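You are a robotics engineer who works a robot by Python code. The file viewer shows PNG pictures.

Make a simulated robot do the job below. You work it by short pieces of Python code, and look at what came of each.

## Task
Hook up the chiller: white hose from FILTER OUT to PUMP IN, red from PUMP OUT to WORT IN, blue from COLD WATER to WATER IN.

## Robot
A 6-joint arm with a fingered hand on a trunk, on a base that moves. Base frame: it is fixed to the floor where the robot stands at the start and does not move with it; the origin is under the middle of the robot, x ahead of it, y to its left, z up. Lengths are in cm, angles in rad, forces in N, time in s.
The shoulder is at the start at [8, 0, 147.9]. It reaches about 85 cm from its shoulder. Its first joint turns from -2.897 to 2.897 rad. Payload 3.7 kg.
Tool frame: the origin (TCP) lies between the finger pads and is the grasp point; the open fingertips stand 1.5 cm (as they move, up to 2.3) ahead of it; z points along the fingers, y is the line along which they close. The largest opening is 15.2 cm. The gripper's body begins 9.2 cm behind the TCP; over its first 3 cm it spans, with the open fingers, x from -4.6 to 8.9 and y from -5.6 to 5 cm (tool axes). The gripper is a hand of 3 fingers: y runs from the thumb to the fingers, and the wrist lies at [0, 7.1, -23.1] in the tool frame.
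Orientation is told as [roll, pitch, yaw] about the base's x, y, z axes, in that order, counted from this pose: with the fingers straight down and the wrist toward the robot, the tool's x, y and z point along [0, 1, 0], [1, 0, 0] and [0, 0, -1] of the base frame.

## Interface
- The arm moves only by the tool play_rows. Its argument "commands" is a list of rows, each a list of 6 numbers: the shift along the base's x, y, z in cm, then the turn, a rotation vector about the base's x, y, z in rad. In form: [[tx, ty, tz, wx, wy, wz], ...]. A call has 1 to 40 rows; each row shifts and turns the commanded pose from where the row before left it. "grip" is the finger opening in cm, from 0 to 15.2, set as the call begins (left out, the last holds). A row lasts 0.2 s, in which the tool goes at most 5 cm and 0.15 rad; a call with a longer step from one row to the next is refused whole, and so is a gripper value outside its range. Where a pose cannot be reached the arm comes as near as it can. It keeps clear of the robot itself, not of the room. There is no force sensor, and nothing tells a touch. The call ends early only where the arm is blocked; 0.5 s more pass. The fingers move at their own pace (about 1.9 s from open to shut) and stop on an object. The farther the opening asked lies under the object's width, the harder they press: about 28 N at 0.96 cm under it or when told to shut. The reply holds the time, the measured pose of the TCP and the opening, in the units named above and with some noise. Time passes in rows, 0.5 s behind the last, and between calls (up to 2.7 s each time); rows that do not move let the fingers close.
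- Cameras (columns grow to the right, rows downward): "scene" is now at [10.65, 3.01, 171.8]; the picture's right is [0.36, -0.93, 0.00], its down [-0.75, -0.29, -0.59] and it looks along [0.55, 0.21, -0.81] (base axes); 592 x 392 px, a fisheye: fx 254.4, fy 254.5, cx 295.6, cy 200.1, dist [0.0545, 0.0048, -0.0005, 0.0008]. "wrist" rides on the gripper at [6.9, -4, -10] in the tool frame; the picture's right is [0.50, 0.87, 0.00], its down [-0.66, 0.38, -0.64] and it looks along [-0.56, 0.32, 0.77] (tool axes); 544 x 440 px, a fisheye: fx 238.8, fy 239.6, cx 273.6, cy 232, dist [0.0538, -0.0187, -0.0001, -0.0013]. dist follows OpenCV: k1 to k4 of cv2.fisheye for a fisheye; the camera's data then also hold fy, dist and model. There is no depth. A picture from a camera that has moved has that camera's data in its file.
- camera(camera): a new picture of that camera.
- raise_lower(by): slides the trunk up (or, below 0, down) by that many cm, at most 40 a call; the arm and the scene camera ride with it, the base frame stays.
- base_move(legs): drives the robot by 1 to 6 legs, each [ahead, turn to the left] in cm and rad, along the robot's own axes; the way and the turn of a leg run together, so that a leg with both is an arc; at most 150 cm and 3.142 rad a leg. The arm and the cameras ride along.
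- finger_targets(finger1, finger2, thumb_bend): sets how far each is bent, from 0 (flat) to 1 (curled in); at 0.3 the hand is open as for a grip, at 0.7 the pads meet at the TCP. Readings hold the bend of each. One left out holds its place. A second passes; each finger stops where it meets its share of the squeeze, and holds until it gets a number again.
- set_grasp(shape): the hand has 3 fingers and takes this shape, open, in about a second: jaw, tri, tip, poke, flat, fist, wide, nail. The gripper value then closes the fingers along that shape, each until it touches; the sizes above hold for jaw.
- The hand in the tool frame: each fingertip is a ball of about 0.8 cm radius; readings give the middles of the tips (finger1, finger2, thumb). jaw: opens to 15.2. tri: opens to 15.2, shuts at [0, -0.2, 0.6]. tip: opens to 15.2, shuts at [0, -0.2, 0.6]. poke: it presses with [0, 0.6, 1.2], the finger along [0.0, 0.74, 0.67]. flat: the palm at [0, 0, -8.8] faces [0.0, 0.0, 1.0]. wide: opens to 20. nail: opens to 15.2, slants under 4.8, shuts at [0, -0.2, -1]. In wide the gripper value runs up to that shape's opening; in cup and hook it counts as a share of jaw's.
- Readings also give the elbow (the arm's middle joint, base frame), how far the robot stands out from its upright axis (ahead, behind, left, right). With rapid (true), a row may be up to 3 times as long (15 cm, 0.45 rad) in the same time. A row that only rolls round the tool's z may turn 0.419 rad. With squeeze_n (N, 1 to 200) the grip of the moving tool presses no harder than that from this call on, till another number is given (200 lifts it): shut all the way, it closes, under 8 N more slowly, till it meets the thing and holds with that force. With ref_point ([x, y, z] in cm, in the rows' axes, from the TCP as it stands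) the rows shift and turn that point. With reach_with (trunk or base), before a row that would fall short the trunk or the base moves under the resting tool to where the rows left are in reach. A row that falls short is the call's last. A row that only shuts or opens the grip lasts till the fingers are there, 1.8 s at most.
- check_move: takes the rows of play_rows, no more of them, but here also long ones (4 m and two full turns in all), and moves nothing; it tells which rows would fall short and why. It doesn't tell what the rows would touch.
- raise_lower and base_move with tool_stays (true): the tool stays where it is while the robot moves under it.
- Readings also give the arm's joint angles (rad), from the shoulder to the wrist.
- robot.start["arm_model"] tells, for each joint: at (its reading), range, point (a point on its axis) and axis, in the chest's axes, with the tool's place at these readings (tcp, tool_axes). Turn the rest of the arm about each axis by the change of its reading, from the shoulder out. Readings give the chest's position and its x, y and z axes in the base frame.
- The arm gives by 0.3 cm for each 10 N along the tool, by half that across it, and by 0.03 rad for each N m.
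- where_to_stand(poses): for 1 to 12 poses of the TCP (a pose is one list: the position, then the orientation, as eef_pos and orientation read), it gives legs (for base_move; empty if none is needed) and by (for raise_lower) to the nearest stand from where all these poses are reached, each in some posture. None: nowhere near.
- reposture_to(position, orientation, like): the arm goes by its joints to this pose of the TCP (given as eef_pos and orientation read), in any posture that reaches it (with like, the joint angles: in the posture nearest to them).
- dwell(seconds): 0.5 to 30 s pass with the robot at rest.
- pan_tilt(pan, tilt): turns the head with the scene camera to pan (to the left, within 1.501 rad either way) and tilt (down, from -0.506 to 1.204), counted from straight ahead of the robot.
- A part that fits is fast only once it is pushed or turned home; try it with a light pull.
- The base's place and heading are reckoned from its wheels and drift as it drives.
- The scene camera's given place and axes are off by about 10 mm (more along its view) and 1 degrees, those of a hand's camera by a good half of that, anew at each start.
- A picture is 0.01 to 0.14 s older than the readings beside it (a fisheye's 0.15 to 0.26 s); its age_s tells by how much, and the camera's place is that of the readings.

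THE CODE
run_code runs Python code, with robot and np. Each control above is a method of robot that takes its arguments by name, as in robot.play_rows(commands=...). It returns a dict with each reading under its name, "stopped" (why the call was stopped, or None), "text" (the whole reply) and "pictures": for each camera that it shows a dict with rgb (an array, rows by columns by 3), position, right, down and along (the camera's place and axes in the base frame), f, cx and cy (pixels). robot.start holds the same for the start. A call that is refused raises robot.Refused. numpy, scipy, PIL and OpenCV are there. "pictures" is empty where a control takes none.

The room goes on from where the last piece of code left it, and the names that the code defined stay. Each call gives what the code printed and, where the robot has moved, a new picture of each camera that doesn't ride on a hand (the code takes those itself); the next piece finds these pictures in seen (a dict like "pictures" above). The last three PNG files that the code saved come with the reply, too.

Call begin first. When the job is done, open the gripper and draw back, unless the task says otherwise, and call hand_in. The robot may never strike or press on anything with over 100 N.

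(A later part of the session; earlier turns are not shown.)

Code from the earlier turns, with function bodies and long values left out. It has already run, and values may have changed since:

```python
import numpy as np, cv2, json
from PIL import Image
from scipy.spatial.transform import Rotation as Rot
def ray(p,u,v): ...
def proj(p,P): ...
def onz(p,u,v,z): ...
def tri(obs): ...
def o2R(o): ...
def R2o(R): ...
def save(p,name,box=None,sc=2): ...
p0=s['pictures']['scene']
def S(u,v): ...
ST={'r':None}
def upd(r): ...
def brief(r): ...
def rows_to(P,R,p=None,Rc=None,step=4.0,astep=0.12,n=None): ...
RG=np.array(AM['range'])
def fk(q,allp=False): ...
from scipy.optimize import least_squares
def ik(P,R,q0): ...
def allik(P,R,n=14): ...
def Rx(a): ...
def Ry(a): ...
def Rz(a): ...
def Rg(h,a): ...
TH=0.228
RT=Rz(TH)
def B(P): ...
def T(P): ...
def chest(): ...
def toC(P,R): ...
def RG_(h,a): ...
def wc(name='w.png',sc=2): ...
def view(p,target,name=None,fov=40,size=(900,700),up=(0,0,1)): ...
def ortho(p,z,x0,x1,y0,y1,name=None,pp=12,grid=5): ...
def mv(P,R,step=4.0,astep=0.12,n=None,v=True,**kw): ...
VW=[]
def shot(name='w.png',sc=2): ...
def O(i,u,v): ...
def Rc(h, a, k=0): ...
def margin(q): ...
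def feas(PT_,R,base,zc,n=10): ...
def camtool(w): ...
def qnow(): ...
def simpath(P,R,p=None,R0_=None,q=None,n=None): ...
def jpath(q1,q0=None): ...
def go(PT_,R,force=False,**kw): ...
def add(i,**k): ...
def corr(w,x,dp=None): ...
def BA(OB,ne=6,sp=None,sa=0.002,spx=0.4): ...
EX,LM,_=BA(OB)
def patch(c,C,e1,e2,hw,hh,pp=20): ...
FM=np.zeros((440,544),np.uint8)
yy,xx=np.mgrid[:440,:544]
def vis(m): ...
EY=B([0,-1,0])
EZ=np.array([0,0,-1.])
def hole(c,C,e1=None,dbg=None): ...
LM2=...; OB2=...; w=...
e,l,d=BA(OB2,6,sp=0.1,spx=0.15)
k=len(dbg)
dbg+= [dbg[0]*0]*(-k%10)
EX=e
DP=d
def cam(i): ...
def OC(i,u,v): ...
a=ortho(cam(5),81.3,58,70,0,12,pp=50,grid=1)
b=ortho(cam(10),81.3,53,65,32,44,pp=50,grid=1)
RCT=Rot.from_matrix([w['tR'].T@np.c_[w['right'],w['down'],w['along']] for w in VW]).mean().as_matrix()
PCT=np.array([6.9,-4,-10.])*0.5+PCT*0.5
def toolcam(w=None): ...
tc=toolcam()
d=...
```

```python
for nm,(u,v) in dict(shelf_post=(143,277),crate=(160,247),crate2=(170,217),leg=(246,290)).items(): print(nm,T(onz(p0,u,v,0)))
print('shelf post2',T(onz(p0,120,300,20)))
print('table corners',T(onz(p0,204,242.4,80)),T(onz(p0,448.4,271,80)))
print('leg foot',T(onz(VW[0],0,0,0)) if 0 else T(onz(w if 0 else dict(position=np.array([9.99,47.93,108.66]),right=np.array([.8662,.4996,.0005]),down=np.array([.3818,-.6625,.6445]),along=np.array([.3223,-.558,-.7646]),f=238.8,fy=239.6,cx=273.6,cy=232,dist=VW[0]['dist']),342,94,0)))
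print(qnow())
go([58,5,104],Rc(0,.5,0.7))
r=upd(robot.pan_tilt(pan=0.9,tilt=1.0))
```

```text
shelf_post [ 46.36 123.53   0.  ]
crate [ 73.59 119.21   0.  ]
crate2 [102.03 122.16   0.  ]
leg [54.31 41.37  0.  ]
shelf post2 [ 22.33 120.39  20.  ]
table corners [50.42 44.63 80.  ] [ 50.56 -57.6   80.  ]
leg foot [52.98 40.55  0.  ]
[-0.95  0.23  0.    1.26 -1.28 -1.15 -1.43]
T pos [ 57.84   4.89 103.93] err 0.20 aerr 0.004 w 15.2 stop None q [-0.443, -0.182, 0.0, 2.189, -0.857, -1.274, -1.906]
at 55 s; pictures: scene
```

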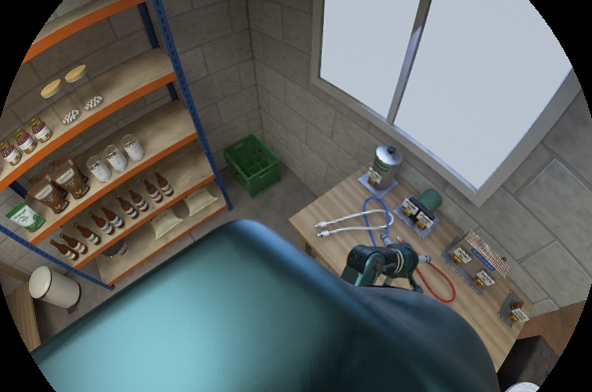

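```python
def basepose():
    x,y,h=ST['r']['robot x, y, heading']; p=T([x,y,0]); return np.array([p[0],p[1],h-TH])
def drive_to(x,y,h=0):
    b=basepose(); d=np.array([x,y])-b[:2]; a=np.arctan2(d[1],d[0])
    r=upd(robot.base_move(legs=[[0,float(a-b[2])],[float(np.linalg.norm(d)),0],[0,float(h-a)]])); print(r['stopped'],basepose(),r['stands out']); return r
drive_to(19,24)
r=upd(robot.raise_lower(by=-10)); print(r['chest position'],T(ST['p']))
r=upd(robot.pan_tilt(pan=0,tilt=0.9))
for k in (1,3):
    R=Rc(2.75,.15,k); print(k,simpath(B([58,34,94]),R))
```

```text
None [19.18 24.57 -0.04] [51.3, 26.8, 30.4, 30.4]
[13.32, 28.12, 137.95] [63.62 27.54 94.01]
1 (array([-1.66, -0.97,  0.  ,  2.57, -0.48, -0.85, -3.  ]), {'maxstep': np.float64(0.1), 'err': np.float64(27.39), 'margin': np.float64(0.0)})
3 (array([-0.44,  0.1 ,  0.  ,  2.14, -0.39, -1.81, -2.53]), {'maxstep': np.float64(0.08), 'err': np.float64(0.0), 'margin': np.float64(0.19)})
at 67 s; pictures: scene
```

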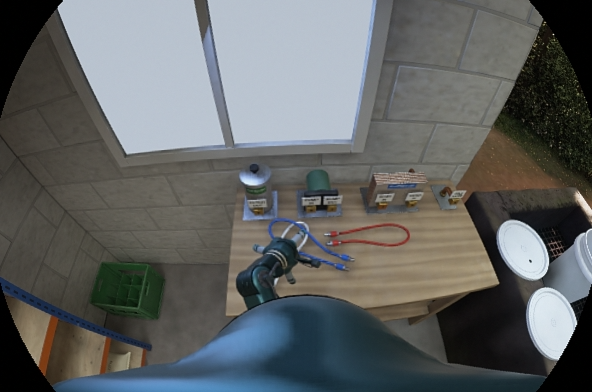

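```python
LMT={n:T(LM[n]) for n in OB2}
TPL={}
def gray(c,C,hw,hh,e1,e2): return cv2.GaussianBlur(cv2.cvtColor(patch(c,C,e1,e2,hw,hh)[0],cv2.COLOR_RGB2GRAY).astype(np.float32),(0,0),1.5)
for n in OB2:
    if n[0]=='h': continue
    best=None
    for i,u,v in OB2[n]:
        c=cam(i); d=LM[n]-c['position']; sc=abs(T(d)[0])/np.linalg.norm(d)**2
        if best is None or sc>best[0]: best=(sc,c)
    TPL[n]=gray(best[1],LM[n],1.15,1.05,EY,EZ)
OT=np.zeros(3)
def B(P): return RT@np.array(P,float)+OT
def T(P): return RT.T@(np.array(P,float)-OT)
def Tcam(w,dp=None):
    c=corr(w,EX); c['position']=T(c['position'])
    for k in('right','down','along'): c[k]=RT.T@c[k]
    return c
def movecam(c,x,piv):
    c=dict(c); Rr=Rot.from_rotvec(x[3:]).as_matrix(); c['position']=Rr@(c['position']-piv)+piv+x[:3]
    for k in('right','down','along'): c[k]=Rr@c[k]
    return c
eY=np.array([0,-1.,0]); eZ=np.array([0,0,-1.])
def inimg(m): return m[...,0].min()>2 and m[...,1].min()>2 and m[...,0].max()<541 and m[...,1].max()<437 and np.hypot(m[...,0]-273.6,m[...,1]-232).max()<270
def measure(c,srch=1.5,holes=True,thr=0.82,skip=()):
    ob={}
    for n,C in LMT.items():
        if n in skip: continue
        d=C-c['position']
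        if d[0]/np.linalg.norm(d)<0.5 or np.linalg.norm(d)>42: continue
        _,m=patch(c,C,eY,eZ,1.15,1.05,pp=3)
        if not inimg(m): continue
        if n[0]=='h':
            if not holes: continue
            try: uv,dia,m=hole(c,C,eY)
            except Exception: continue
            if 1.1<dia<1.4 and np.linalg.norm(uv-proj(c,C))<2.5: ob[n]=uv
            continue
        g=gray(c,C,1.15+srch,1.05+srch,eY,eZ); cc=cv2.matchTemplate(g,TPL[n],cv2.TM_CCOEFF_NORMED); y,x=np.unravel_index(cc.argmax(),cc.shape)
        if cc.max()<thr or min(x,y)==0 or x==cc.shape[1]-1 or y==cc.shape[0]-1: continue
        fx=x+0.5*(cc[y,x-1]-cc[y,x+1])/(cc[y,x-1]-2*cc[y,x]+cc[y,x+1]); fy=y+0.5*(cc[y-1,x]-cc[y+1,x])/(cc[y-1,x]-2*cc[y,x]+cc[y+1,x])
        ob[n]=proj(c,C+(fx-(cc.shape[1]-1)/2)/20*eY+(fy-(cc.shape[0]-1)/2)/20*eZ)
    return ob
def locate(w,sig=(1.5,1.5,0.3,0.004,0.004,0.03),srch=1.8,skip=(),v=True):
    c0=Tcam(w); c=c0; piv=c0['position'].copy(); x=np.zeros(6)
    for it in range(3):
        ob=measure(c,srch if it==0 else 0.5,holes=it>0,skip=skip)
        if len(ob)<2: print('locate: too few',list(ob)); return c0,None
        X=np.array([LMT[n] for n in ob]); uv=np.array(list(ob.values()))
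        f=lambda x: np.r_[((proj(movecam(c0,x,piv),X)-uv)/0.2).ravel(),x/np.array(sig)]
        o=least_squares(f,x,loss='cauchy' if it==0 else 'soft_l1',f_scale=5 if it==0 else 1); x=o.x; c=movecam(c0,x,piv)
    if v: print('locate n',len(ob),'rms %.2f'%(0.2*np.sqrt(np.mean(o.fun[:-6]**2))),'shift',x[:3],'deg',np.degrees(x[3:]))
    return c,(x,piv)
def applyfix(fixes):
    global RT,OT
    piv=np.mean([p for x,p in fixes],0)
    wv=np.mean([x[3:] for x,p in fixes],0); wv[:2]=0
    sh=np.mean([Rot.from_rotvec(x[3:]).as_matrix()@(piv-p)+p+x[:3]-piv for x,p in fixes],0)
    Rr=Rot.from_rotvec(wv).as_matrix(); pb=B(piv)
    RT=RT@Rr.T; OT=pb-RT@(piv+sh); print('frame',np.arctan2(RT[1,0],RT[0,0]),OT)
def ortho(c,z,x0,x1,y0,y1,name=None,pp=12,grid=5):
    xs=np.arange(x1,x0,-1/pp); ys=np.arange(y1,y0,-1/pp)
    YY,XX=np.meshgrid(ys,xs); Pw=np.stack([XX,YY,np.full_like(XX,z)],-1)
    m=proj(c,Pw).astype(np.float32); im=cv2.remap(c['rgb'],m[...,0],m[...,1],cv2.INTER_CUBIC).copy()
    if grid:
        ov=im.copy()
        for x in np.arange(np.ceil(x0/grid)*grid,x1,grid):
            v=int(round((x1-x)*pp)); cv2.line(ov,(0,v),(im.shape[1],v),(255,255,0),1)
            for I in(im,ov): cv2.putText(I,'%g'%x,(2,v-2),0,0.45,(255,255,0),1)
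        for y in np.arange(np.ceil(y0/grid)*grid,y1,grid):
            u=int(round((y1-y)*pp)); cv2.line(ov,(u,0),(u,im.shape[0]),(255,255,0),1)
            for I in(im,ov): cv2.putText(I,'%g'%y,(u+2,12),0,0.45,(255,255,0),1)
        im=cv2.addWeighted(im,0.7,ov,0.3,0)
    if name: Image.fromarray(im).save(name)
    return im
fx=[]
for P,R in [([66,20,94],Rc(0,.6,0.7)),([70,26,93],Rc(0,.6,0.6))]:
    if go(P,R):
        w=shot(); c,f=locate(w); fx.append(f)
```

```text
T pos [65.85 20.06 93.82] err 0.24 aerr 0.009 w 15.2 stop None q [-0.072, -0.237, 0.0, 2.171, -0.614, -0.888, -2.101]
view 11
locate n 12 rms 0.21 shift [ 0.03 -0.33  0.06] deg [-0.01 -0.01 -0.57]
T pos [69.9  25.95 93.19] err 0.22 aerr 0.007 w 15.2 stop None q [-0.29, -0.108, 0.0, 2.016, -0.801, -0.942, -1.981]
view 12
locate n 12 rms 0.17 shift [ 0.3  -0.53  0.13] deg [-0.09 -0.06 -0.38]
at 69 s; pictures: scene, w.png
```

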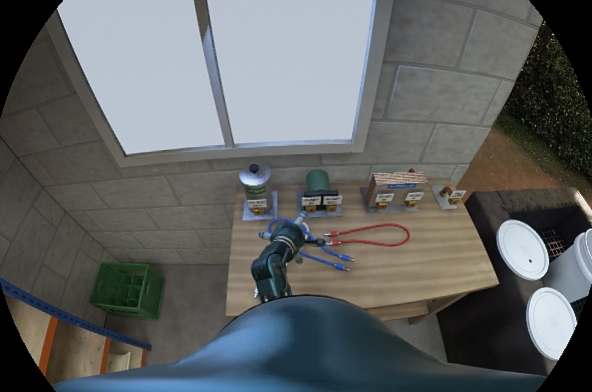

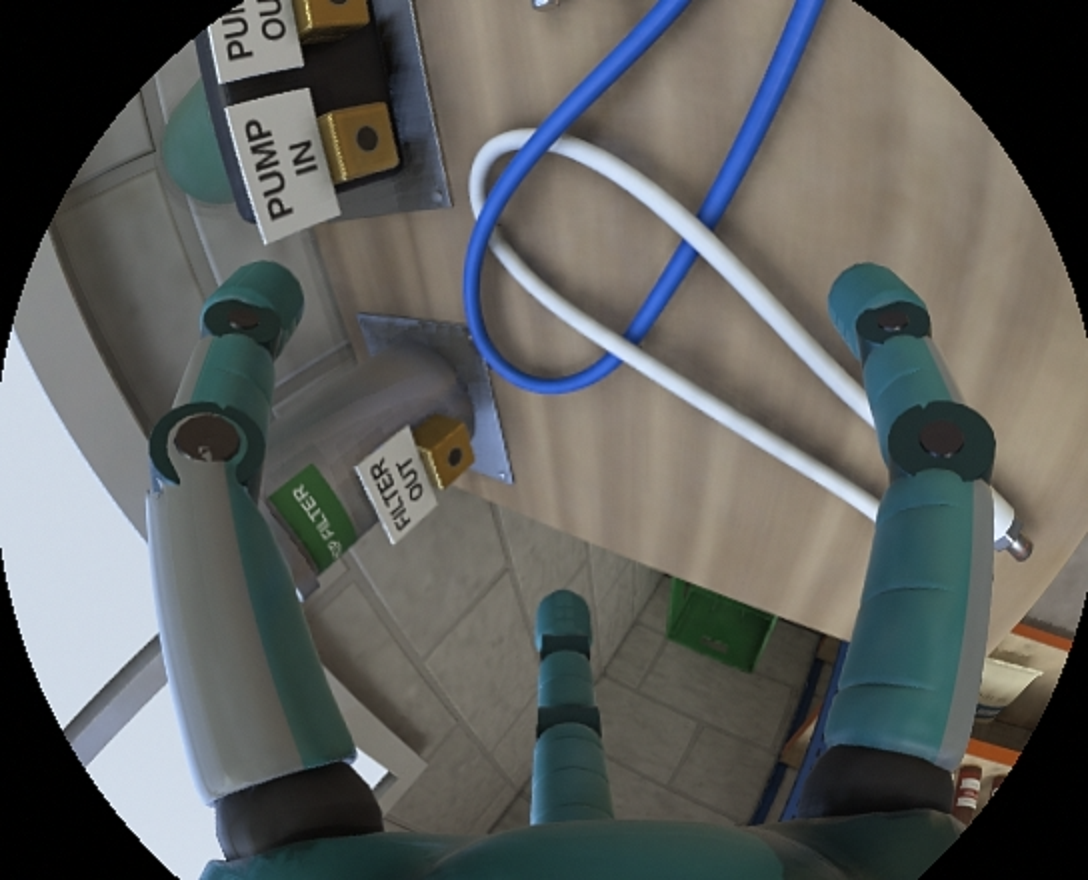

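```python
applyfix(fx)
CM={'p':ST['p'].copy(),'R':ST['R'].copy()}; RES=[]
def resync(): CM['p']=ST['p'].copy(); CM['R']=ST['R'].copy(); RES.clear()
def Rt(h,a,k=0):
    n=np.array([np.cos(h),np.sin(h),0]); u=np.array([0,0,1.])
    z=np.sin(a)*n-np.cos(a)*u; y=-(np.cos(a)*n+np.sin(a)*u); x=np.cross(y,z)
    return np.c_[x,y,z]@Rz(k*np.pi/3)
def cur(): return T(CM['p']),RT.T@CM['R']
def sim(wps,q=None,start=None):
    p,R=(CM['p'],CM['R']) if start is None else (B(start[0]),RT@start[1]); q=qnow() if q is None else q; out=dict(maxstep=0,err=0,margin=9)
    for P_,R_ in wps:
        q,i=simpath(B(P_),RT@R_,p,R,q); p,R=B(P_),RT@R_
        out=dict(maxstep=float(max(out['maxstep'],i['maxstep'])),err=float(max(out['err'],i['err'])),margin=float(min(out['margin'],i['margin'])))
    return q,out
def path(wps,step=3.0,astep=0.1,check=True,v=True,**kw):
    if check:
        q,i=sim(wps)
        if i['err']>0.1 or i['maxstep']>0.6: raise Exception('path bad %s %s'%(q,i))
    rows=[]; p,R=CM['p'],CM['R']
    for P_,R_ in wps:
        rows+=rows_to(B(P_),RT@R_,p,R,step=step,astep=astep); p,R=B(P_),RT@R_
    for k in range(0,len(rows),40):
        r=upd(robot.play_rows(commands=rows[k:k+40],**kw))
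        if r['stopped']: break
    CM['p'],CM['R']=p,R
    e=RT.T@(ST['p']-p); ea=RT.T@Rot.from_matrix(ST['R']@R.T).as_rotvec(); RES.append(np.r_[e,ea])
    if v or r['stopped']: print('at',T(ST['p']),'e',e,'ea',np.degrees(ea),'q',r['joint angles'],'stop',r['stopped'])
    if r['stopped'] or np.linalg.norm(e)>1.5: print('!! resync',r['text'][-300:]); resync()
    return r
def to(P,R=None,**kw): return path([(np.array(P,float),cur()[1] if R is None else R)],**kw)
def by(d,**kw): p,R=cur(); return to(p+np.array(d,float),R,**kw)
def fing(f1=None,f2=None,th=None,v=True):
    kw={k:x for k,x in dict(finger1=f1,finger2=f2,thumb_bend=th).items() if x is not None}
    r=upd(robot.finger_targets(**kw))
    if v: print('bend',r['bend'],'tips',r['fingertips'])
    return r
wps=[([66,30,95],Rt(0,.2,1))]+[([66-8*t,30+2*t,95],Rt(-3.53*t,.15,1)) for t in np.linspace(0.125,1,8)]
print(sim(wps))
```

```text
frame 0.23622227723581665 [-0.03 -0.08 -0.1 ]
(array([-0.04,  1.04,  0.  ,  0.03,  0.76, -1.71,  1.34]), {'maxstep': 1.39, 'err': 15.78, 'margin': 0.0})
at 69 s; pictures: none, as the robot has not moved
```

```python
for P in ([58,32,95],[58,32,88],[66,30,88],[70,24,95],[62,24,90]):
    print(P)
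    for h in np.linspace(0,-3.53,8):
        print('  %.2f'%h,allik(*toC(B(P),RT@Rt(h,.2,1)),n=8))
```

```text
[58, 32, 95]
  0.00 [array([-0.62,  0.  ,  0.  ,  2.22, -0.87, -1.92, -1.91])]
  -0.50 []
  -1.01 []
  -1.51 []
  -2.02 []
  -2.52 []
  -3.03 []
  -3.53 []
[58, 32, 88]
  0.00 [array([-0.62, -0.07,  0.  ,  2.02, -0.82, -1.73, -1.69])]
  -0.50 []
  -1.01 []
  -1.51 []
  -2.02 []
  -2.52 []
  -3.03 []
  -3.53 []
[66, 30, 88]
  0.00 [array([-0.44,  0.1 ,  0.  ,  1.81, -0.76, -1.59, -1.79])]
  -0.50 [array([-0.47,  0.24,  0.  ,  1.62, -0.86, -1.94, -1.4 ])]
  -1.01 []
  -1.51 []
  -2.02 []
  -2.52 []
  -3.03 []
  -3.53 [array([ 0.01,  0.43,  0.  ,  1.34,  0.83, -1.97,  1.7 ])]
[70, 24, 95]
  0.00 [array([-0.23,  0.23,  0.  ,  1.92, -0.69, -1.65, -2.08])]
  -0.50 [array([-0.29,  0.35,  0.  ,  1.73, -0.9 , -1.95, -1.69])]
  -1.01 []
  -1.51 []
  -2.02 []
  -2.52 []
  -3.03 []
  -3.53 []
[62, 24, 90]
  0.00 [array([-0.29, -0.04,  0.  ,  2.06, -0.71, -1.58, -1.97])]
  -0.50 [array([-0.35,  0.09,  0.  ,  1.91, -0.88, -1.93, -1.58])]
  -1.01 []
  -1.51 []
  -2.02 []
  -2.52 []
  -3.03 []
  -3.53 []
at 69 s; pictures: none, as the robot has not moved
```

```python
def sols(P,R,n=12): return allik(*toC(B(P),RT@R),n=n)
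def fkT(q):
    c,A=chest(); p,R,pts=fk(q,True); return T(c+A@p),RT.T@A@R,np.array([T(c+A@x) for x in pts])
def wpath(P1,R1,q1,lift=0,q0=None,P0=None,via=None,show=True):
    q0=qnow() if q0 is None else q0; P0=cur()[0] if P0 is None else np.array(P0,float); P1=np.array(P1,float)
    n=int(max(3,np.abs(q1-q0).max()/0.12,np.linalg.norm(P1-P0)/3)); out=[]; q=q0.copy(); info=[]
    for i in range(1,n):
        t=i/n; P=P0+(P1-P0)*t+np.sin(np.pi*t)*(np.array([0,0,lift]) if via is None else np.array(via))
        qq=q0+(q1-q0)*t
        def f(x):
            z=qq.copy(); z[[0,1,3]]=x; return fkT(z)[0]-P
        o=least_squares(f,np.clip(q[[0,1,3]],RG[[0,1,3],0]+.01,RG[[0,1,3],1]-.01),bounds=(RG[[0,1,3],0],RG[[0,1,3],1])); qq[[0,1,3]]=o.x; q=qq
        p,R,pts=fkT(q); out.append((p,R)); info.append(np.r_[p,pts[5],pts[3],R[2,2],np.linalg.norm(o.fun),margin(q)])
    info=np.array(info)
    if show: print('wrist x max %.1f z min %.1f; elbow x max %.1f zmin %.1f; toolz_z max %.2f; err %.2f margin %.2f'%(info[:,3].max(),info[:,5].min(),info[:,6].max(),info[:,8].min(),info[:,9].max(),info[:,10].max(),info[:,11].min()))
    return out+[(P1,R1)]
P1=[56,32,88]; R1=Rt(2.75,.15,1); S_=sols(P1,R1); print(S_)
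for P1 in ([56,32,84],[56,32,81.7]):
    for a in (0.0,0.1,0.2): print(P1,a,sols(P1,Rt(2.75,a,1)))
```

```text
[]
[56, 32, 84] 0.0 [array([-0.09, -0.01,  0.  ,  1.84,  0.72, -1.83,  1.67])]
[56, 32, 84] 0.1 [array([-0.06,  0.05,  0.  ,  1.75,  0.78, -1.89,  1.7 ])]
[56, 32, 84] 0.2 [array([-0.04,  0.11,  0.  ,  1.65,  0.83, -1.93,  1.73])]
[56, 32, 81.7] 0.0 [array([-0.09, -0.01,  0.  ,  1.75,  0.71, -1.76,  1.61])]
[56, 32, 81.7] 0.1 [array([-0.06,  0.05,  0.  ,  1.67,  0.76, -1.82,  1.64])]
[56, 32, 81.7] 0.2 [array([-0.04,  0.11,  0.  ,  1.56,  0.81, -1.88,  1.66])]
at 69 s; pictures: none, as the robot has not moved
```

```python
def trunk(z,stay=False):
    z0=ST['r']['chest position'][2]
    r=upd(robot.raise_lower(by=float(z-z0),tool_stays=stay)); print('chest',r['chest position'],r['stopped'],T(ST['p']))
    if not stay: CM['p']=CM['p']+[0,0,r['chest position'][2]-z0]
    if np.linalg.norm(CM['p']-ST['p'])>0.6: print('resync',CM['p']-ST['p']); resync()
trunk(146)
fing(1.0,0.5,0.5)
P1=[56,32,90]; R1=Rt(2.75,.1,1); S_=sols(P1,R1); print(S_,qnow())
wps=wpath(P1,R1,S_[0]); print(sim(wps))
```

```text
chest [13.36, 28.05, 145.99] None [ 70.22  25.47 101.41]
bend [0.66, 0.48, 0.49] tips [[1.4, 0.8, 0.5], [-4.21, 2.57, 0.72], [0.03, -5.0, 0.7]]
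[array([-0.06,  0.05,  0.  ,  1.67,  0.76, -1.83,  1.64])] [-0.29 -0.11  0.    2.02 -0.8  -0.94 -1.98]
wrist x max 56.9 z min 113.4; elbow x max 30.5 zmin 111.8; toolz_z max -0.49; err 0.00 margin 0.21
(array([-0.06,  0.05,  0.  ,  1.67,  0.76, -1.83,  1.64]), {'maxstep': 0.06, 'err': 0.0, 'margin': 0.18})
at 72 s; pictures: scene
```

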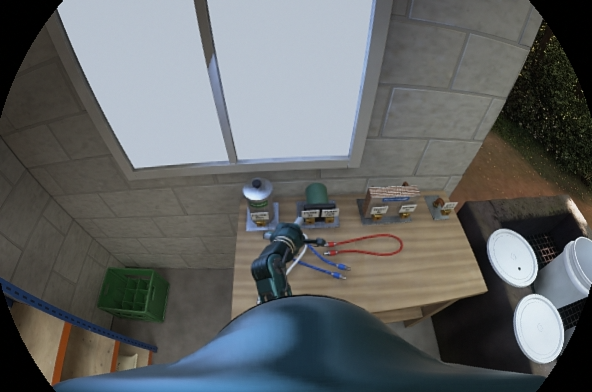

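```python
path(wps); fing(1.0)
w=shot(); c=Tcam(w); ortho(c,81.1,48,64,26,42,'a.png',pp=50,grid=1);
```

```text
at [55.76 31.9  90.07] e [-0.24 -0.1   0.07] ea [ 0.13 -0.08  0.38] q [-0.058, 0.04, 0.0, 1.682, 0.763, -1.836, 1.634] stop None
bend [1.0, 0.5, 0.42] tips [[-1.91, -1.11, -4.67], [-4.0, 2.3, 0.58], [0.04, -3.53, -0.11]]
view 13
at 87 s; pictures: scene, w.png, a.png
```

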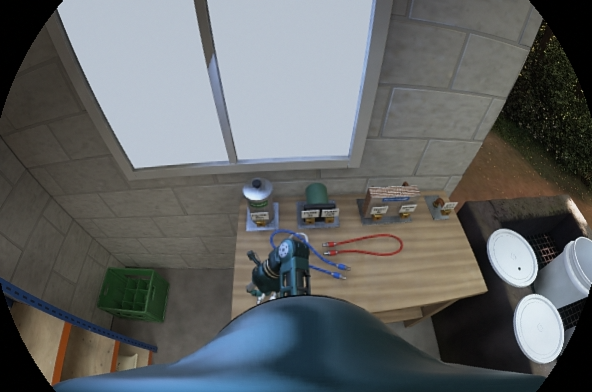

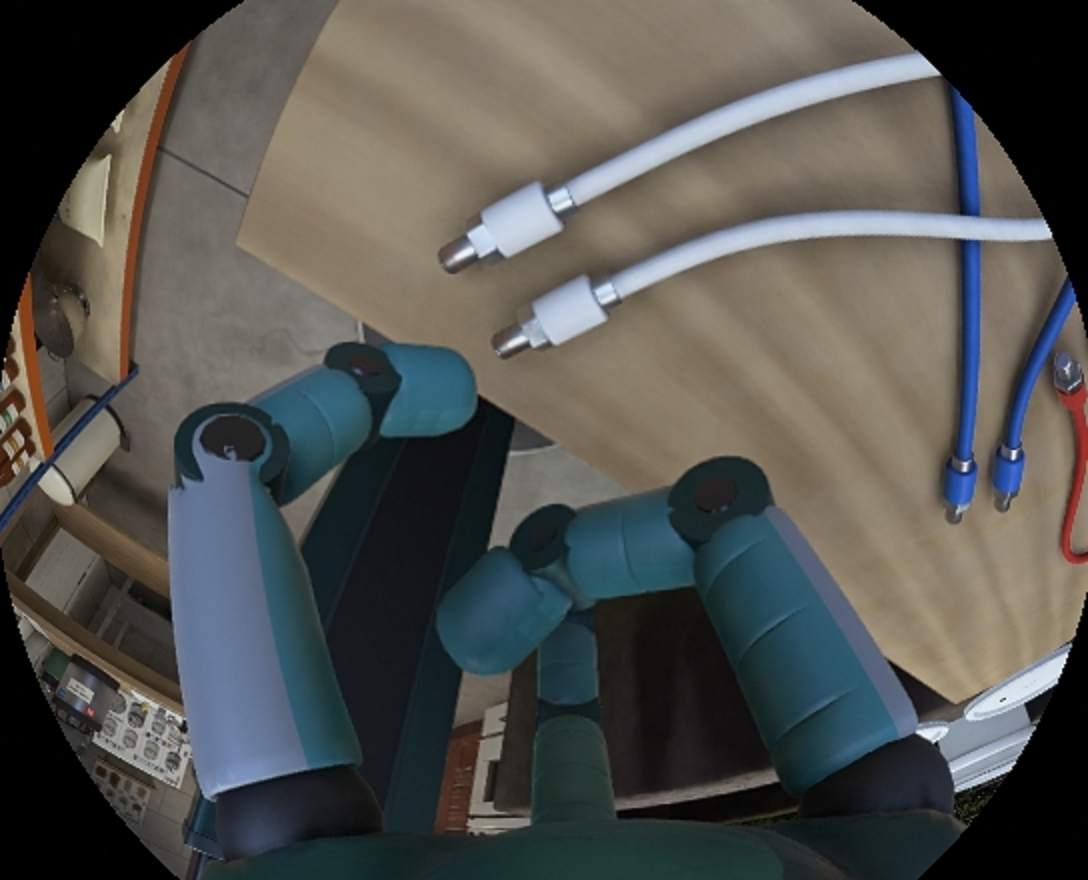

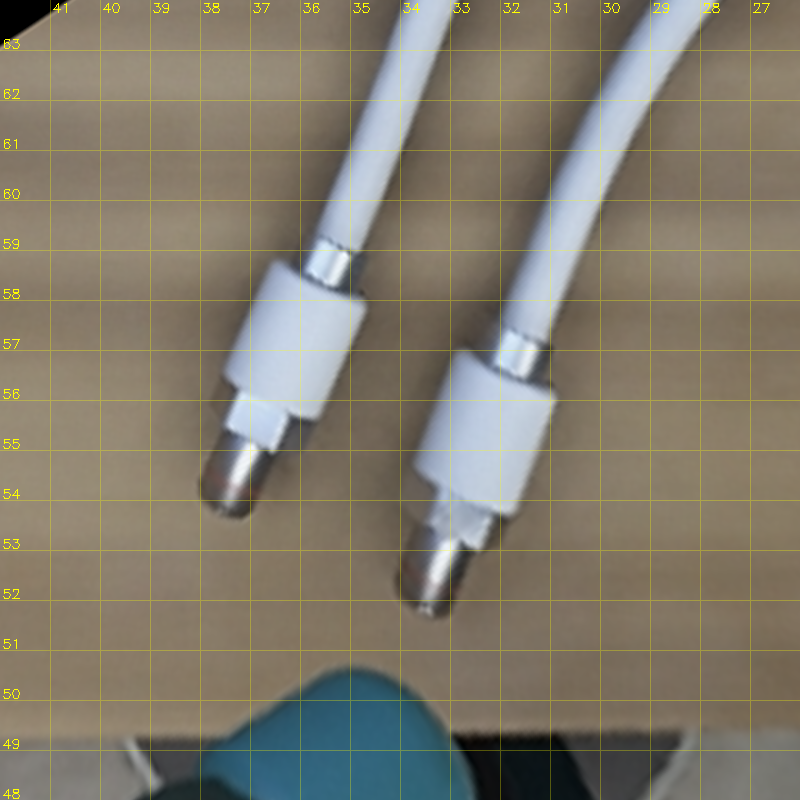

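```python
fing(None,0.585,0.585); fing(None,0.585,0.585)
def pinchpt(k,r=2.25):
    az=np.radians(-90-60*k); nd=np.array([np.cos(az),np.sin(az),0])
    return nd*r/2*(1 if k%2 else -1)+[0,0,0.6]
def tipsT():
    return np.array([T(ST['p']+ST['R']@np.array(t)) for t in ST['r']['fingertips']])
PARTS=[(-2.0,-1.2,0.65),(-1.2,1.2,1.1),(1.2,2.0,1.0),(2.0,3.45,0.6),(3.45,3.6,0.45)]
def basis(n):
    a=np.cross(n,[0.1,0.2,1.]); a/=np.linalg.norm(a); return a,np.cross(n,a)
def overlay(c,C,n,name=None,extra=(),fov=30,size=(700,560),tgt=None,up=None):
    C=np.array(C,float); n=np.array(n,float)/np.linalg.norm(n); o=c['position']
    z=(C+n*0.8 if tgt is None else np.array(tgt))-o; z/=np.linalg.norm(z)
    up=-c['down'] if up is None else np.array(up,float)
    x=np.cross(z,up); x/=np.linalg.norm(x); y=np.cross(z,x); W,H=size; f=W/2/np.tan(np.radians(fov/2))
    im,_=view(c,o+z,None,fov,size,up); im=im.copy(); ov=im.copy()
    def pr(P): d=P-o; return (np.stack([W/2+f*(d@x)/(d@z),H/2+f*(d@y)/(d@z)],-1)*16).astype(np.int32)
    a,b=basis(n); th=np.linspace(0,2*np.pi,48)[:,None]
    for s0,s1,r in PARTS[:4]:
        pts=np.vstack([pr(C+n*s_+r*(np.cos(th)*a+np.sin(th)*b)) for s_ in(s0,s1 if s1<3 else 3.6)])
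        cv2.polylines(ov,[cv2.convexHull(pts)],True,(0,255,0),1,cv2.LINE_AA,4)
    for P in extra: cv2.polylines(ov,[pr(np.array(P))],False,(255,0,255),1,cv2.LINE_AA,4)
    im=cv2.addWeighted(im,0.4,ov,0.6,0)
    if name: Image.fromarray(im).save(name)
    return im
h=np.radians(159.3); R=Rt(h,.1,1); C=np.array([55.35,32.3,81.1]); nn=np.array([np.cos(h),np.sin(h),0])
Pg=C-R@pinchpt(1)+[0,0,0.0]
to(Pg+[0,0,3.0],R); print(tipsT())
w=shot(); c2=Tcam(w)
Image.fromarray(np.hstack([overlay(c,C,nn),overlay(c2,C,nn,fov=40)])).save('a.png')
```

```text
bend [1.0, 0.58, 0.59] tips [[-1.91, -1.11, -4.67], [-2.73, 1.64, 0.64], [-0.01, -2.31, 0.06]]
bend [1.0, 0.58, 0.59] tips [[-1.91, -1.11, -4.67], [-2.73, 1.64, 0.64], [-0.01, -2.31, 0.06]]
at [56.11 31.9  84.53] e [-0.34  0.01 -0.06] ea [0.17 0.39 0.39] q [-0.061, 0.075, 0.0, 1.429, 0.731, -1.698, 1.468] stop None
[[54.52 32.49 89.41]
 [53.64 29.84 84.05]
 [55.71 34.17 84.59]]
view 14
at 90 s; pictures: scene, w.png, a.png
```

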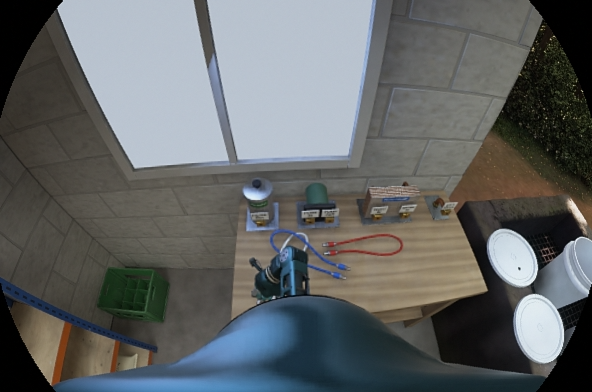

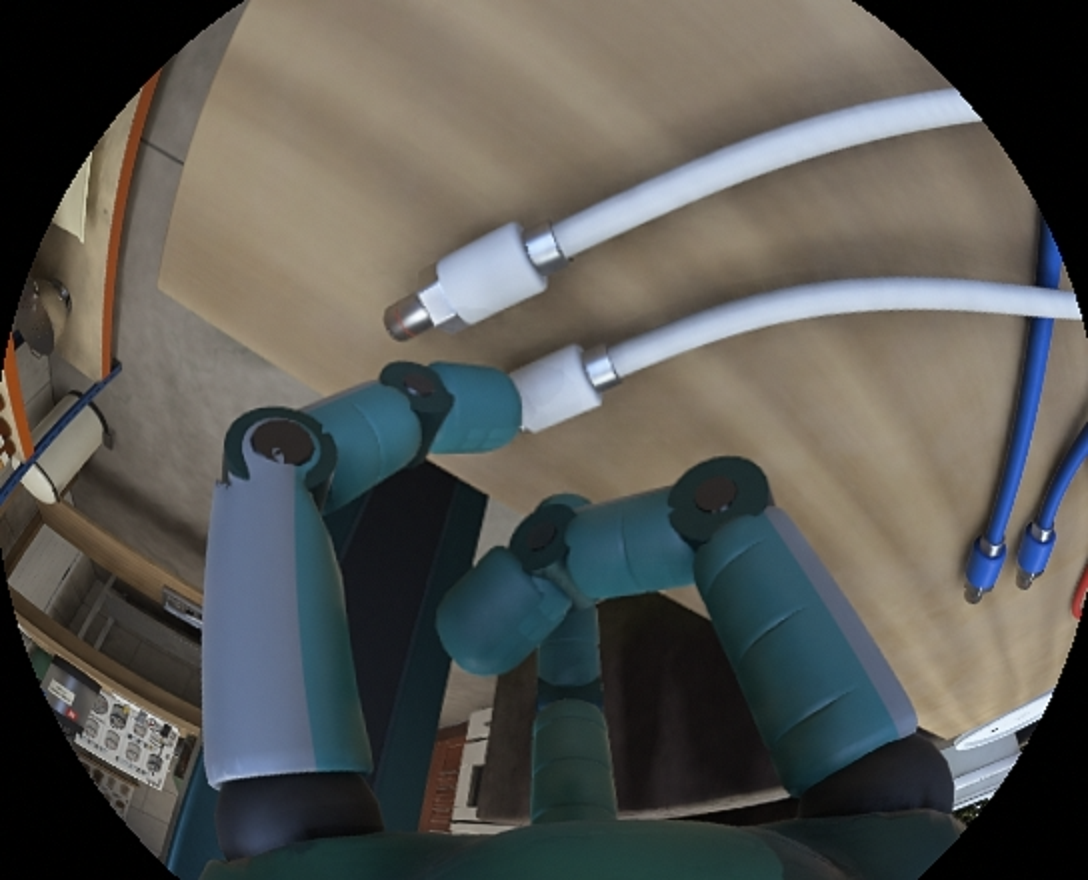

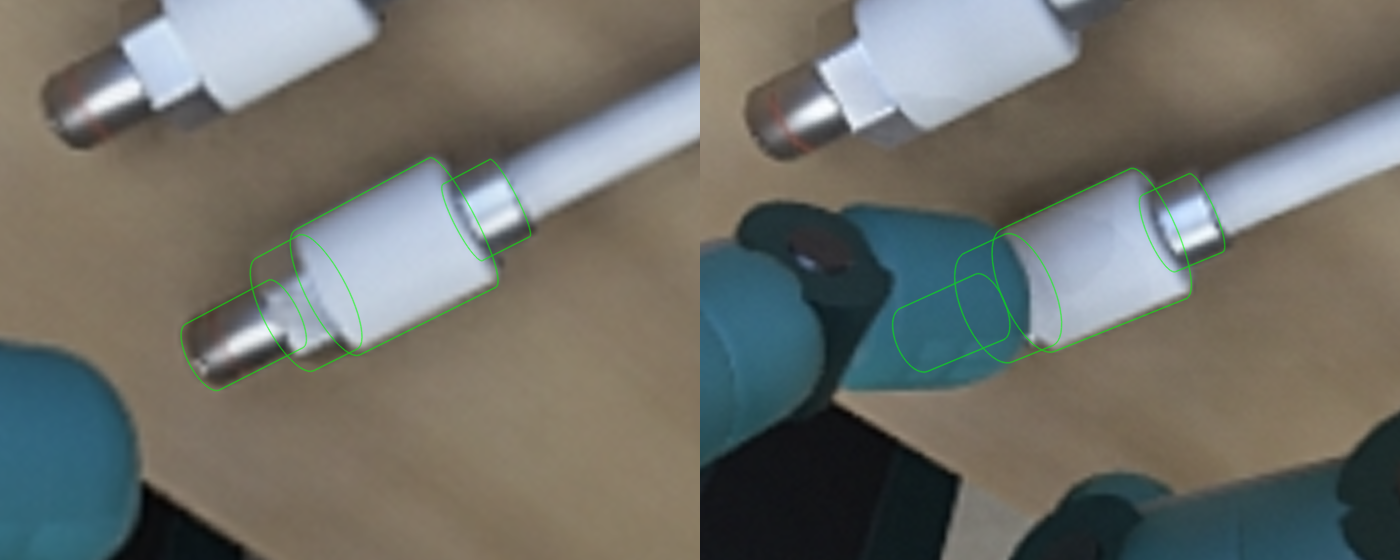

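```python
by([0,0,3])
fing(0.5,0.5,0.5); 
def grip(g,n=3,v=True,**kw):
    r=upd(robot.play_rows(commands=[[0]*6]*n,grip=g,**kw))
    if v: print('bend',r['bend'],'tips',r['fingertips'],r['gripper_width'])
    return r
grip(8.0,6); grip(4.4,5)
fing(1.0); fing(1.0); fing(1.0)
```

```text
at [56.09 31.91 87.64] e [-0.37  0.03  0.05] ea [0.09 0.21 0.26] q [-0.059, 0.063, 0.0, 1.562, 0.745, -1.785, 1.548] stop None
bend [0.71, 0.5, 0.51] tips [[1.09, 0.63, -0.43], [-3.99, 2.33, 0.6], [0.03, -3.47, -0.1]]
bend [0.49, 0.49, 0.49] tips [[4.22, 2.39, 0.54], [-4.18, 2.44, 0.58], [0.01, -4.8, 0.59]] 7.94
bend [0.59, 0.59, 0.58] tips [[2.54, 1.48, 0.64], [-2.65, 1.47, 0.57], [0.02, -2.96, 0.62]] 4.3
bend [0.89, 0.59, 0.59] tips [[-1.8, -1.01, -2.48], [-2.65, 1.47, 0.57], [0.02, -2.96, 0.62]]
bend [1.0, 0.59, 0.36] tips [[-1.94, -1.13, -4.69], [-2.65, 1.47, 0.57], [0.02, -2.96, 0.62]]
bend [1.0, 0.59, 0.36] tips [[-1.94, -1.13, -4.69], [-2.65, 1.47, 0.57], [0.02, -2.96, 0.62]]
at 99 s; pictures: scene
```

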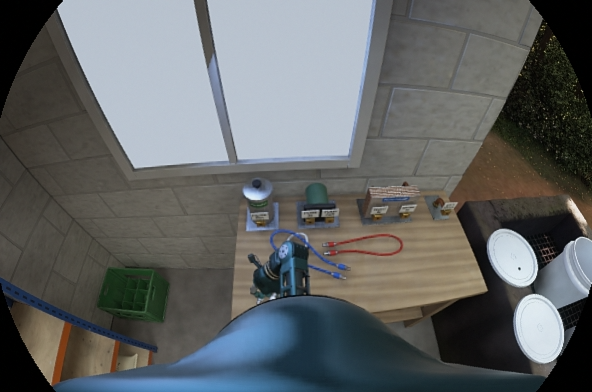

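```python
w=shot(None); tc=toolcam(w)
def nose_tool(k,a):
    return Rt(0,a,k).T@np.array([1,0,0.])
ims=[overlay(tc,pinchpt(1),nose_tool(1,a),fov=70) for a in (0.1,0.5)]
Image.fromarray(np.hstack(ims)).save('a.png')
```

```text
view 15
at 99 s; pictures: scene, a.png
```

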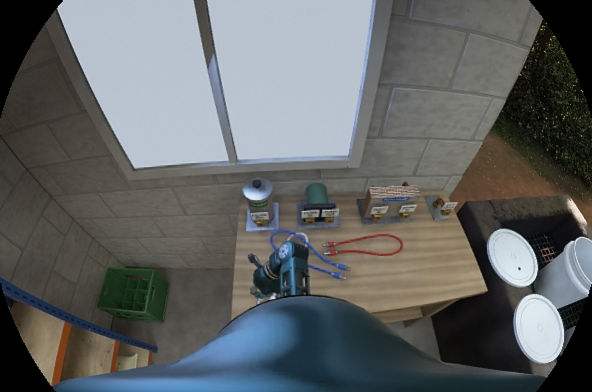

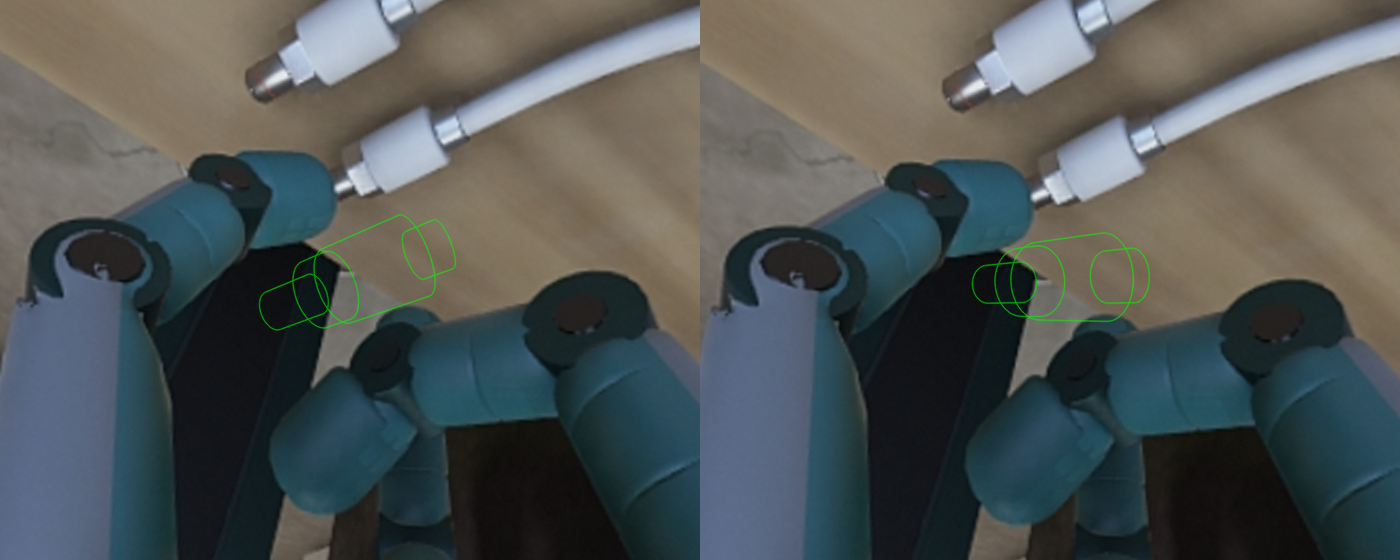

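```python
def trim():
    if len(RES)<2: return
    m=np.mean(RES[-8:],0); CM['p']=CM['p']+RT@m[:3]; CM['R']=Rot.from_rotvec(RT@m[3:]).as_matrix()@CM['R']
    for x in RES: x-=m
trim()
fing(None,0.575,0.55)
def mid(i,j): t=np.array(ST['r']['fingertips']); return (t[i]+t[j])/2
pp=np.array([-0.975,-0.56,0.33])
R=Rt(h,.1,1); R=Rot.from_rotvec(nn*0.0).as_matrix()@R
Pg=C-R@pp
to(Pg+[0,0,1.8],R); print(tipsT())
to(Pg+[0,0,0.1],R,step=0.6); print(tipsT(),ST['r']['fingertips'])
w=shot(); 
```

```text
bend [1.0, 0.57, 0.56] tips [[-1.94, -1.13, -4.69], [-2.91, 1.71, 0.53], [0.09, -2.75, -0.16]]
at [56.53 32.05 82.97] e [ 0.1   0.16 -0.15] ea [ 0.08 -0.14 -0.21] q [-0.063, 0.094, 0.0, 1.347, 0.728, -1.639, 1.428] stop None
[[54.87 32.69 87.85]
 [53.89 29.92 82.6 ]
 [56.07 34.91 83.12]]
at [56.4  31.77 81.5 ] e [-0.03 -0.13  0.08] ea [-0.05 -0.05 -0.21] q [-0.059, 0.106, 0.0, 1.271, 0.724, -1.593, 1.386] stop None
[[54.75 32.41 86.38]
 [53.76 29.63 81.13]
 [55.96 34.32 81.94]] [[-1.94, -1.13, -4.69], [-2.91, 1.71, 0.53], [-0.06, -2.61, -0.31]]
view 16
at 103 s; pictures: scene, w.png
```

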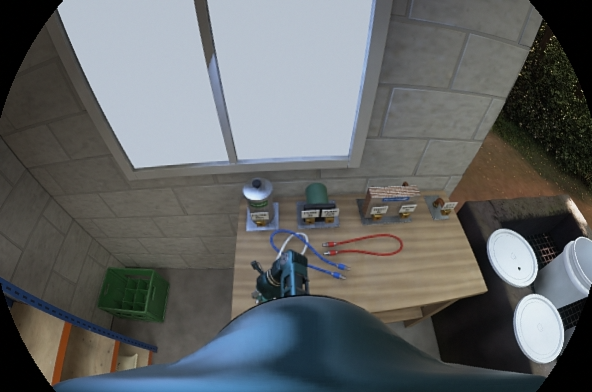

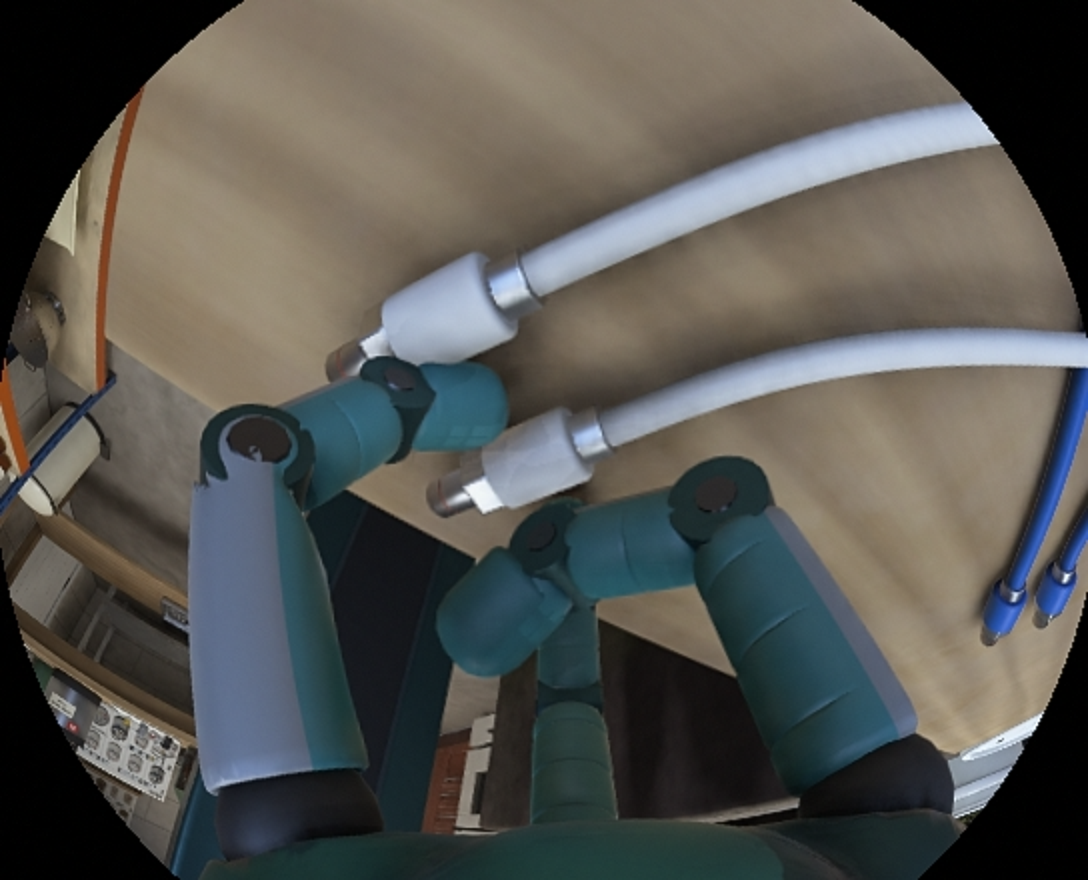

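```python
ll=np.cross([0,0,1],nn)  # plug's left = finger2 side
R2=Rot.from_rotvec(nn*0.12).as_matrix()@R
print((R2@np.array([0,-2.3,0.06]))[2],(R2@np.array([-1.95,1.13,.6]))[2])
fing(None,0.59,0.575)
to(C-R2@pp+ll*0.15+[0,0,0.05],R2,step=0.4); print(tipsT(),ST['r']['fingertips'])
fing(None,0.72,0.72); fing(None,0.72,0.72); print(tipsT())
t=np.array(ST['r']['fingertips']); print(np.linalg.norm(t[1]-t[2]))
w=shot()
```

```text
-0.1837378928643016 -0.24745745362454485
bend [1.0, 0.6, 0.59] tips [[-1.94, -1.13, -4.69], [-2.41, 1.37, 0.5], [0.03, -2.55, 0.17]]
at [56.5  31.87 81.43] e [0.11 0.09 0.06] ea [0.04 0.16 0.07] q [-0.134, 0.138, 0.0, 1.25, 0.634, -1.583, 1.494] stop None
[[55.07 33.04 86.29]
 [54.15 29.95 81.14]
 [56.17 34.23 81.62]] [[-1.94, -1.13, -4.69], [-2.54, 1.5, 0.75], [0.01, -2.37, -0.33]]
bend [1.0, 0.58, 0.87] tips [[-1.94, -1.15, -4.77], [-2.52, 1.41, 1.18], [0.02, 1.31, -0.94]]
bend [1.0, 0.71, 0.7] tips [[-1.94, -1.15, -4.77], [-0.53, 0.33, 0.5], [-0.1, -0.76, 0.44]]
[[54.98 33.1  86.46]
 [55.87 31.47 81.13]
 [56.13 32.61 81.07]]
1.1732859838931002
view 17
at 109 s; pictures: scene, w.png
```

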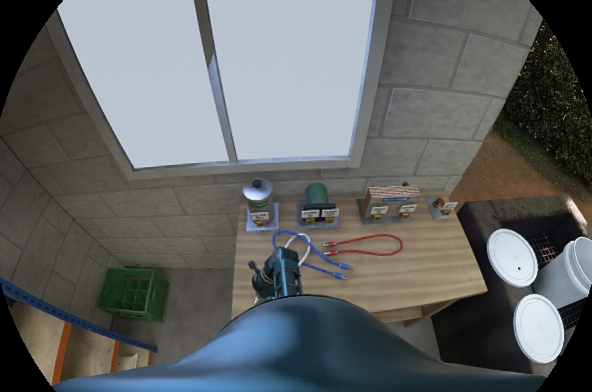

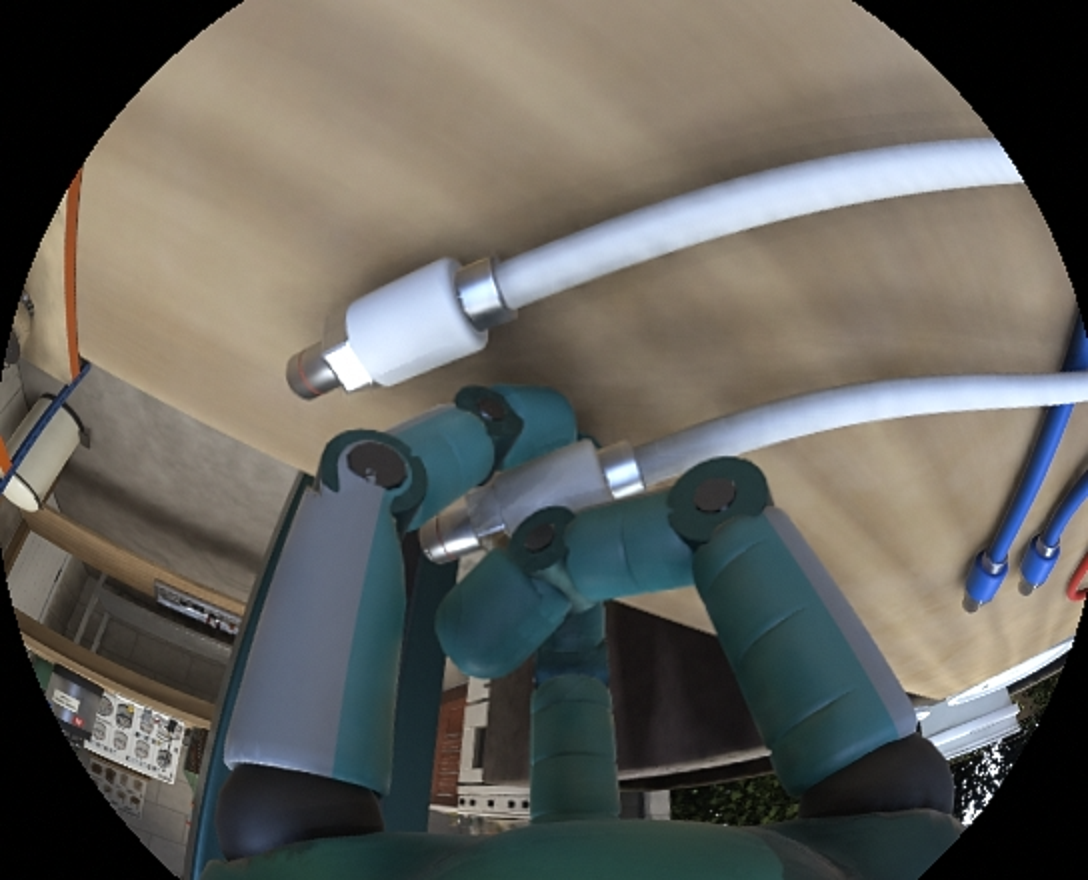

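```python
fing(None,0.65,0.63); fing(None,0.61,0.59); fing(None,0.57,0.55)
w=shot('a.png',1.5)
by([0,0,8],step=1.0)
w=shot('b.png',1.5)
```

```text
bend [1.0, 0.63, 0.62] tips [[-1.81, -1.05, -4.68], [-1.8, 1.0, 0.65], [-0.02, -1.67, -0.17]]
bend [1.0, 0.61, 0.6] tips [[-1.81, -1.05, -4.68], [-2.23, 1.31, 0.61], [0.05, -2.18, -0.08]]
bend [1.0, 0.56, 0.57] tips [[-1.81, -1.05, -4.68], [-2.97, 1.7, 0.66], [-0.01, -2.75, 0.0]]
view 18
at [56.38 31.81 89.32] e [-0.    0.03 -0.05] ea [ 0.07 -0.01 -0.1 ] q [-0.131, 0.096, 0.0, 1.607, 0.66, -1.836, 1.682] stop None
view 19
at 116 s; pictures: scene, a.png, b.png
```

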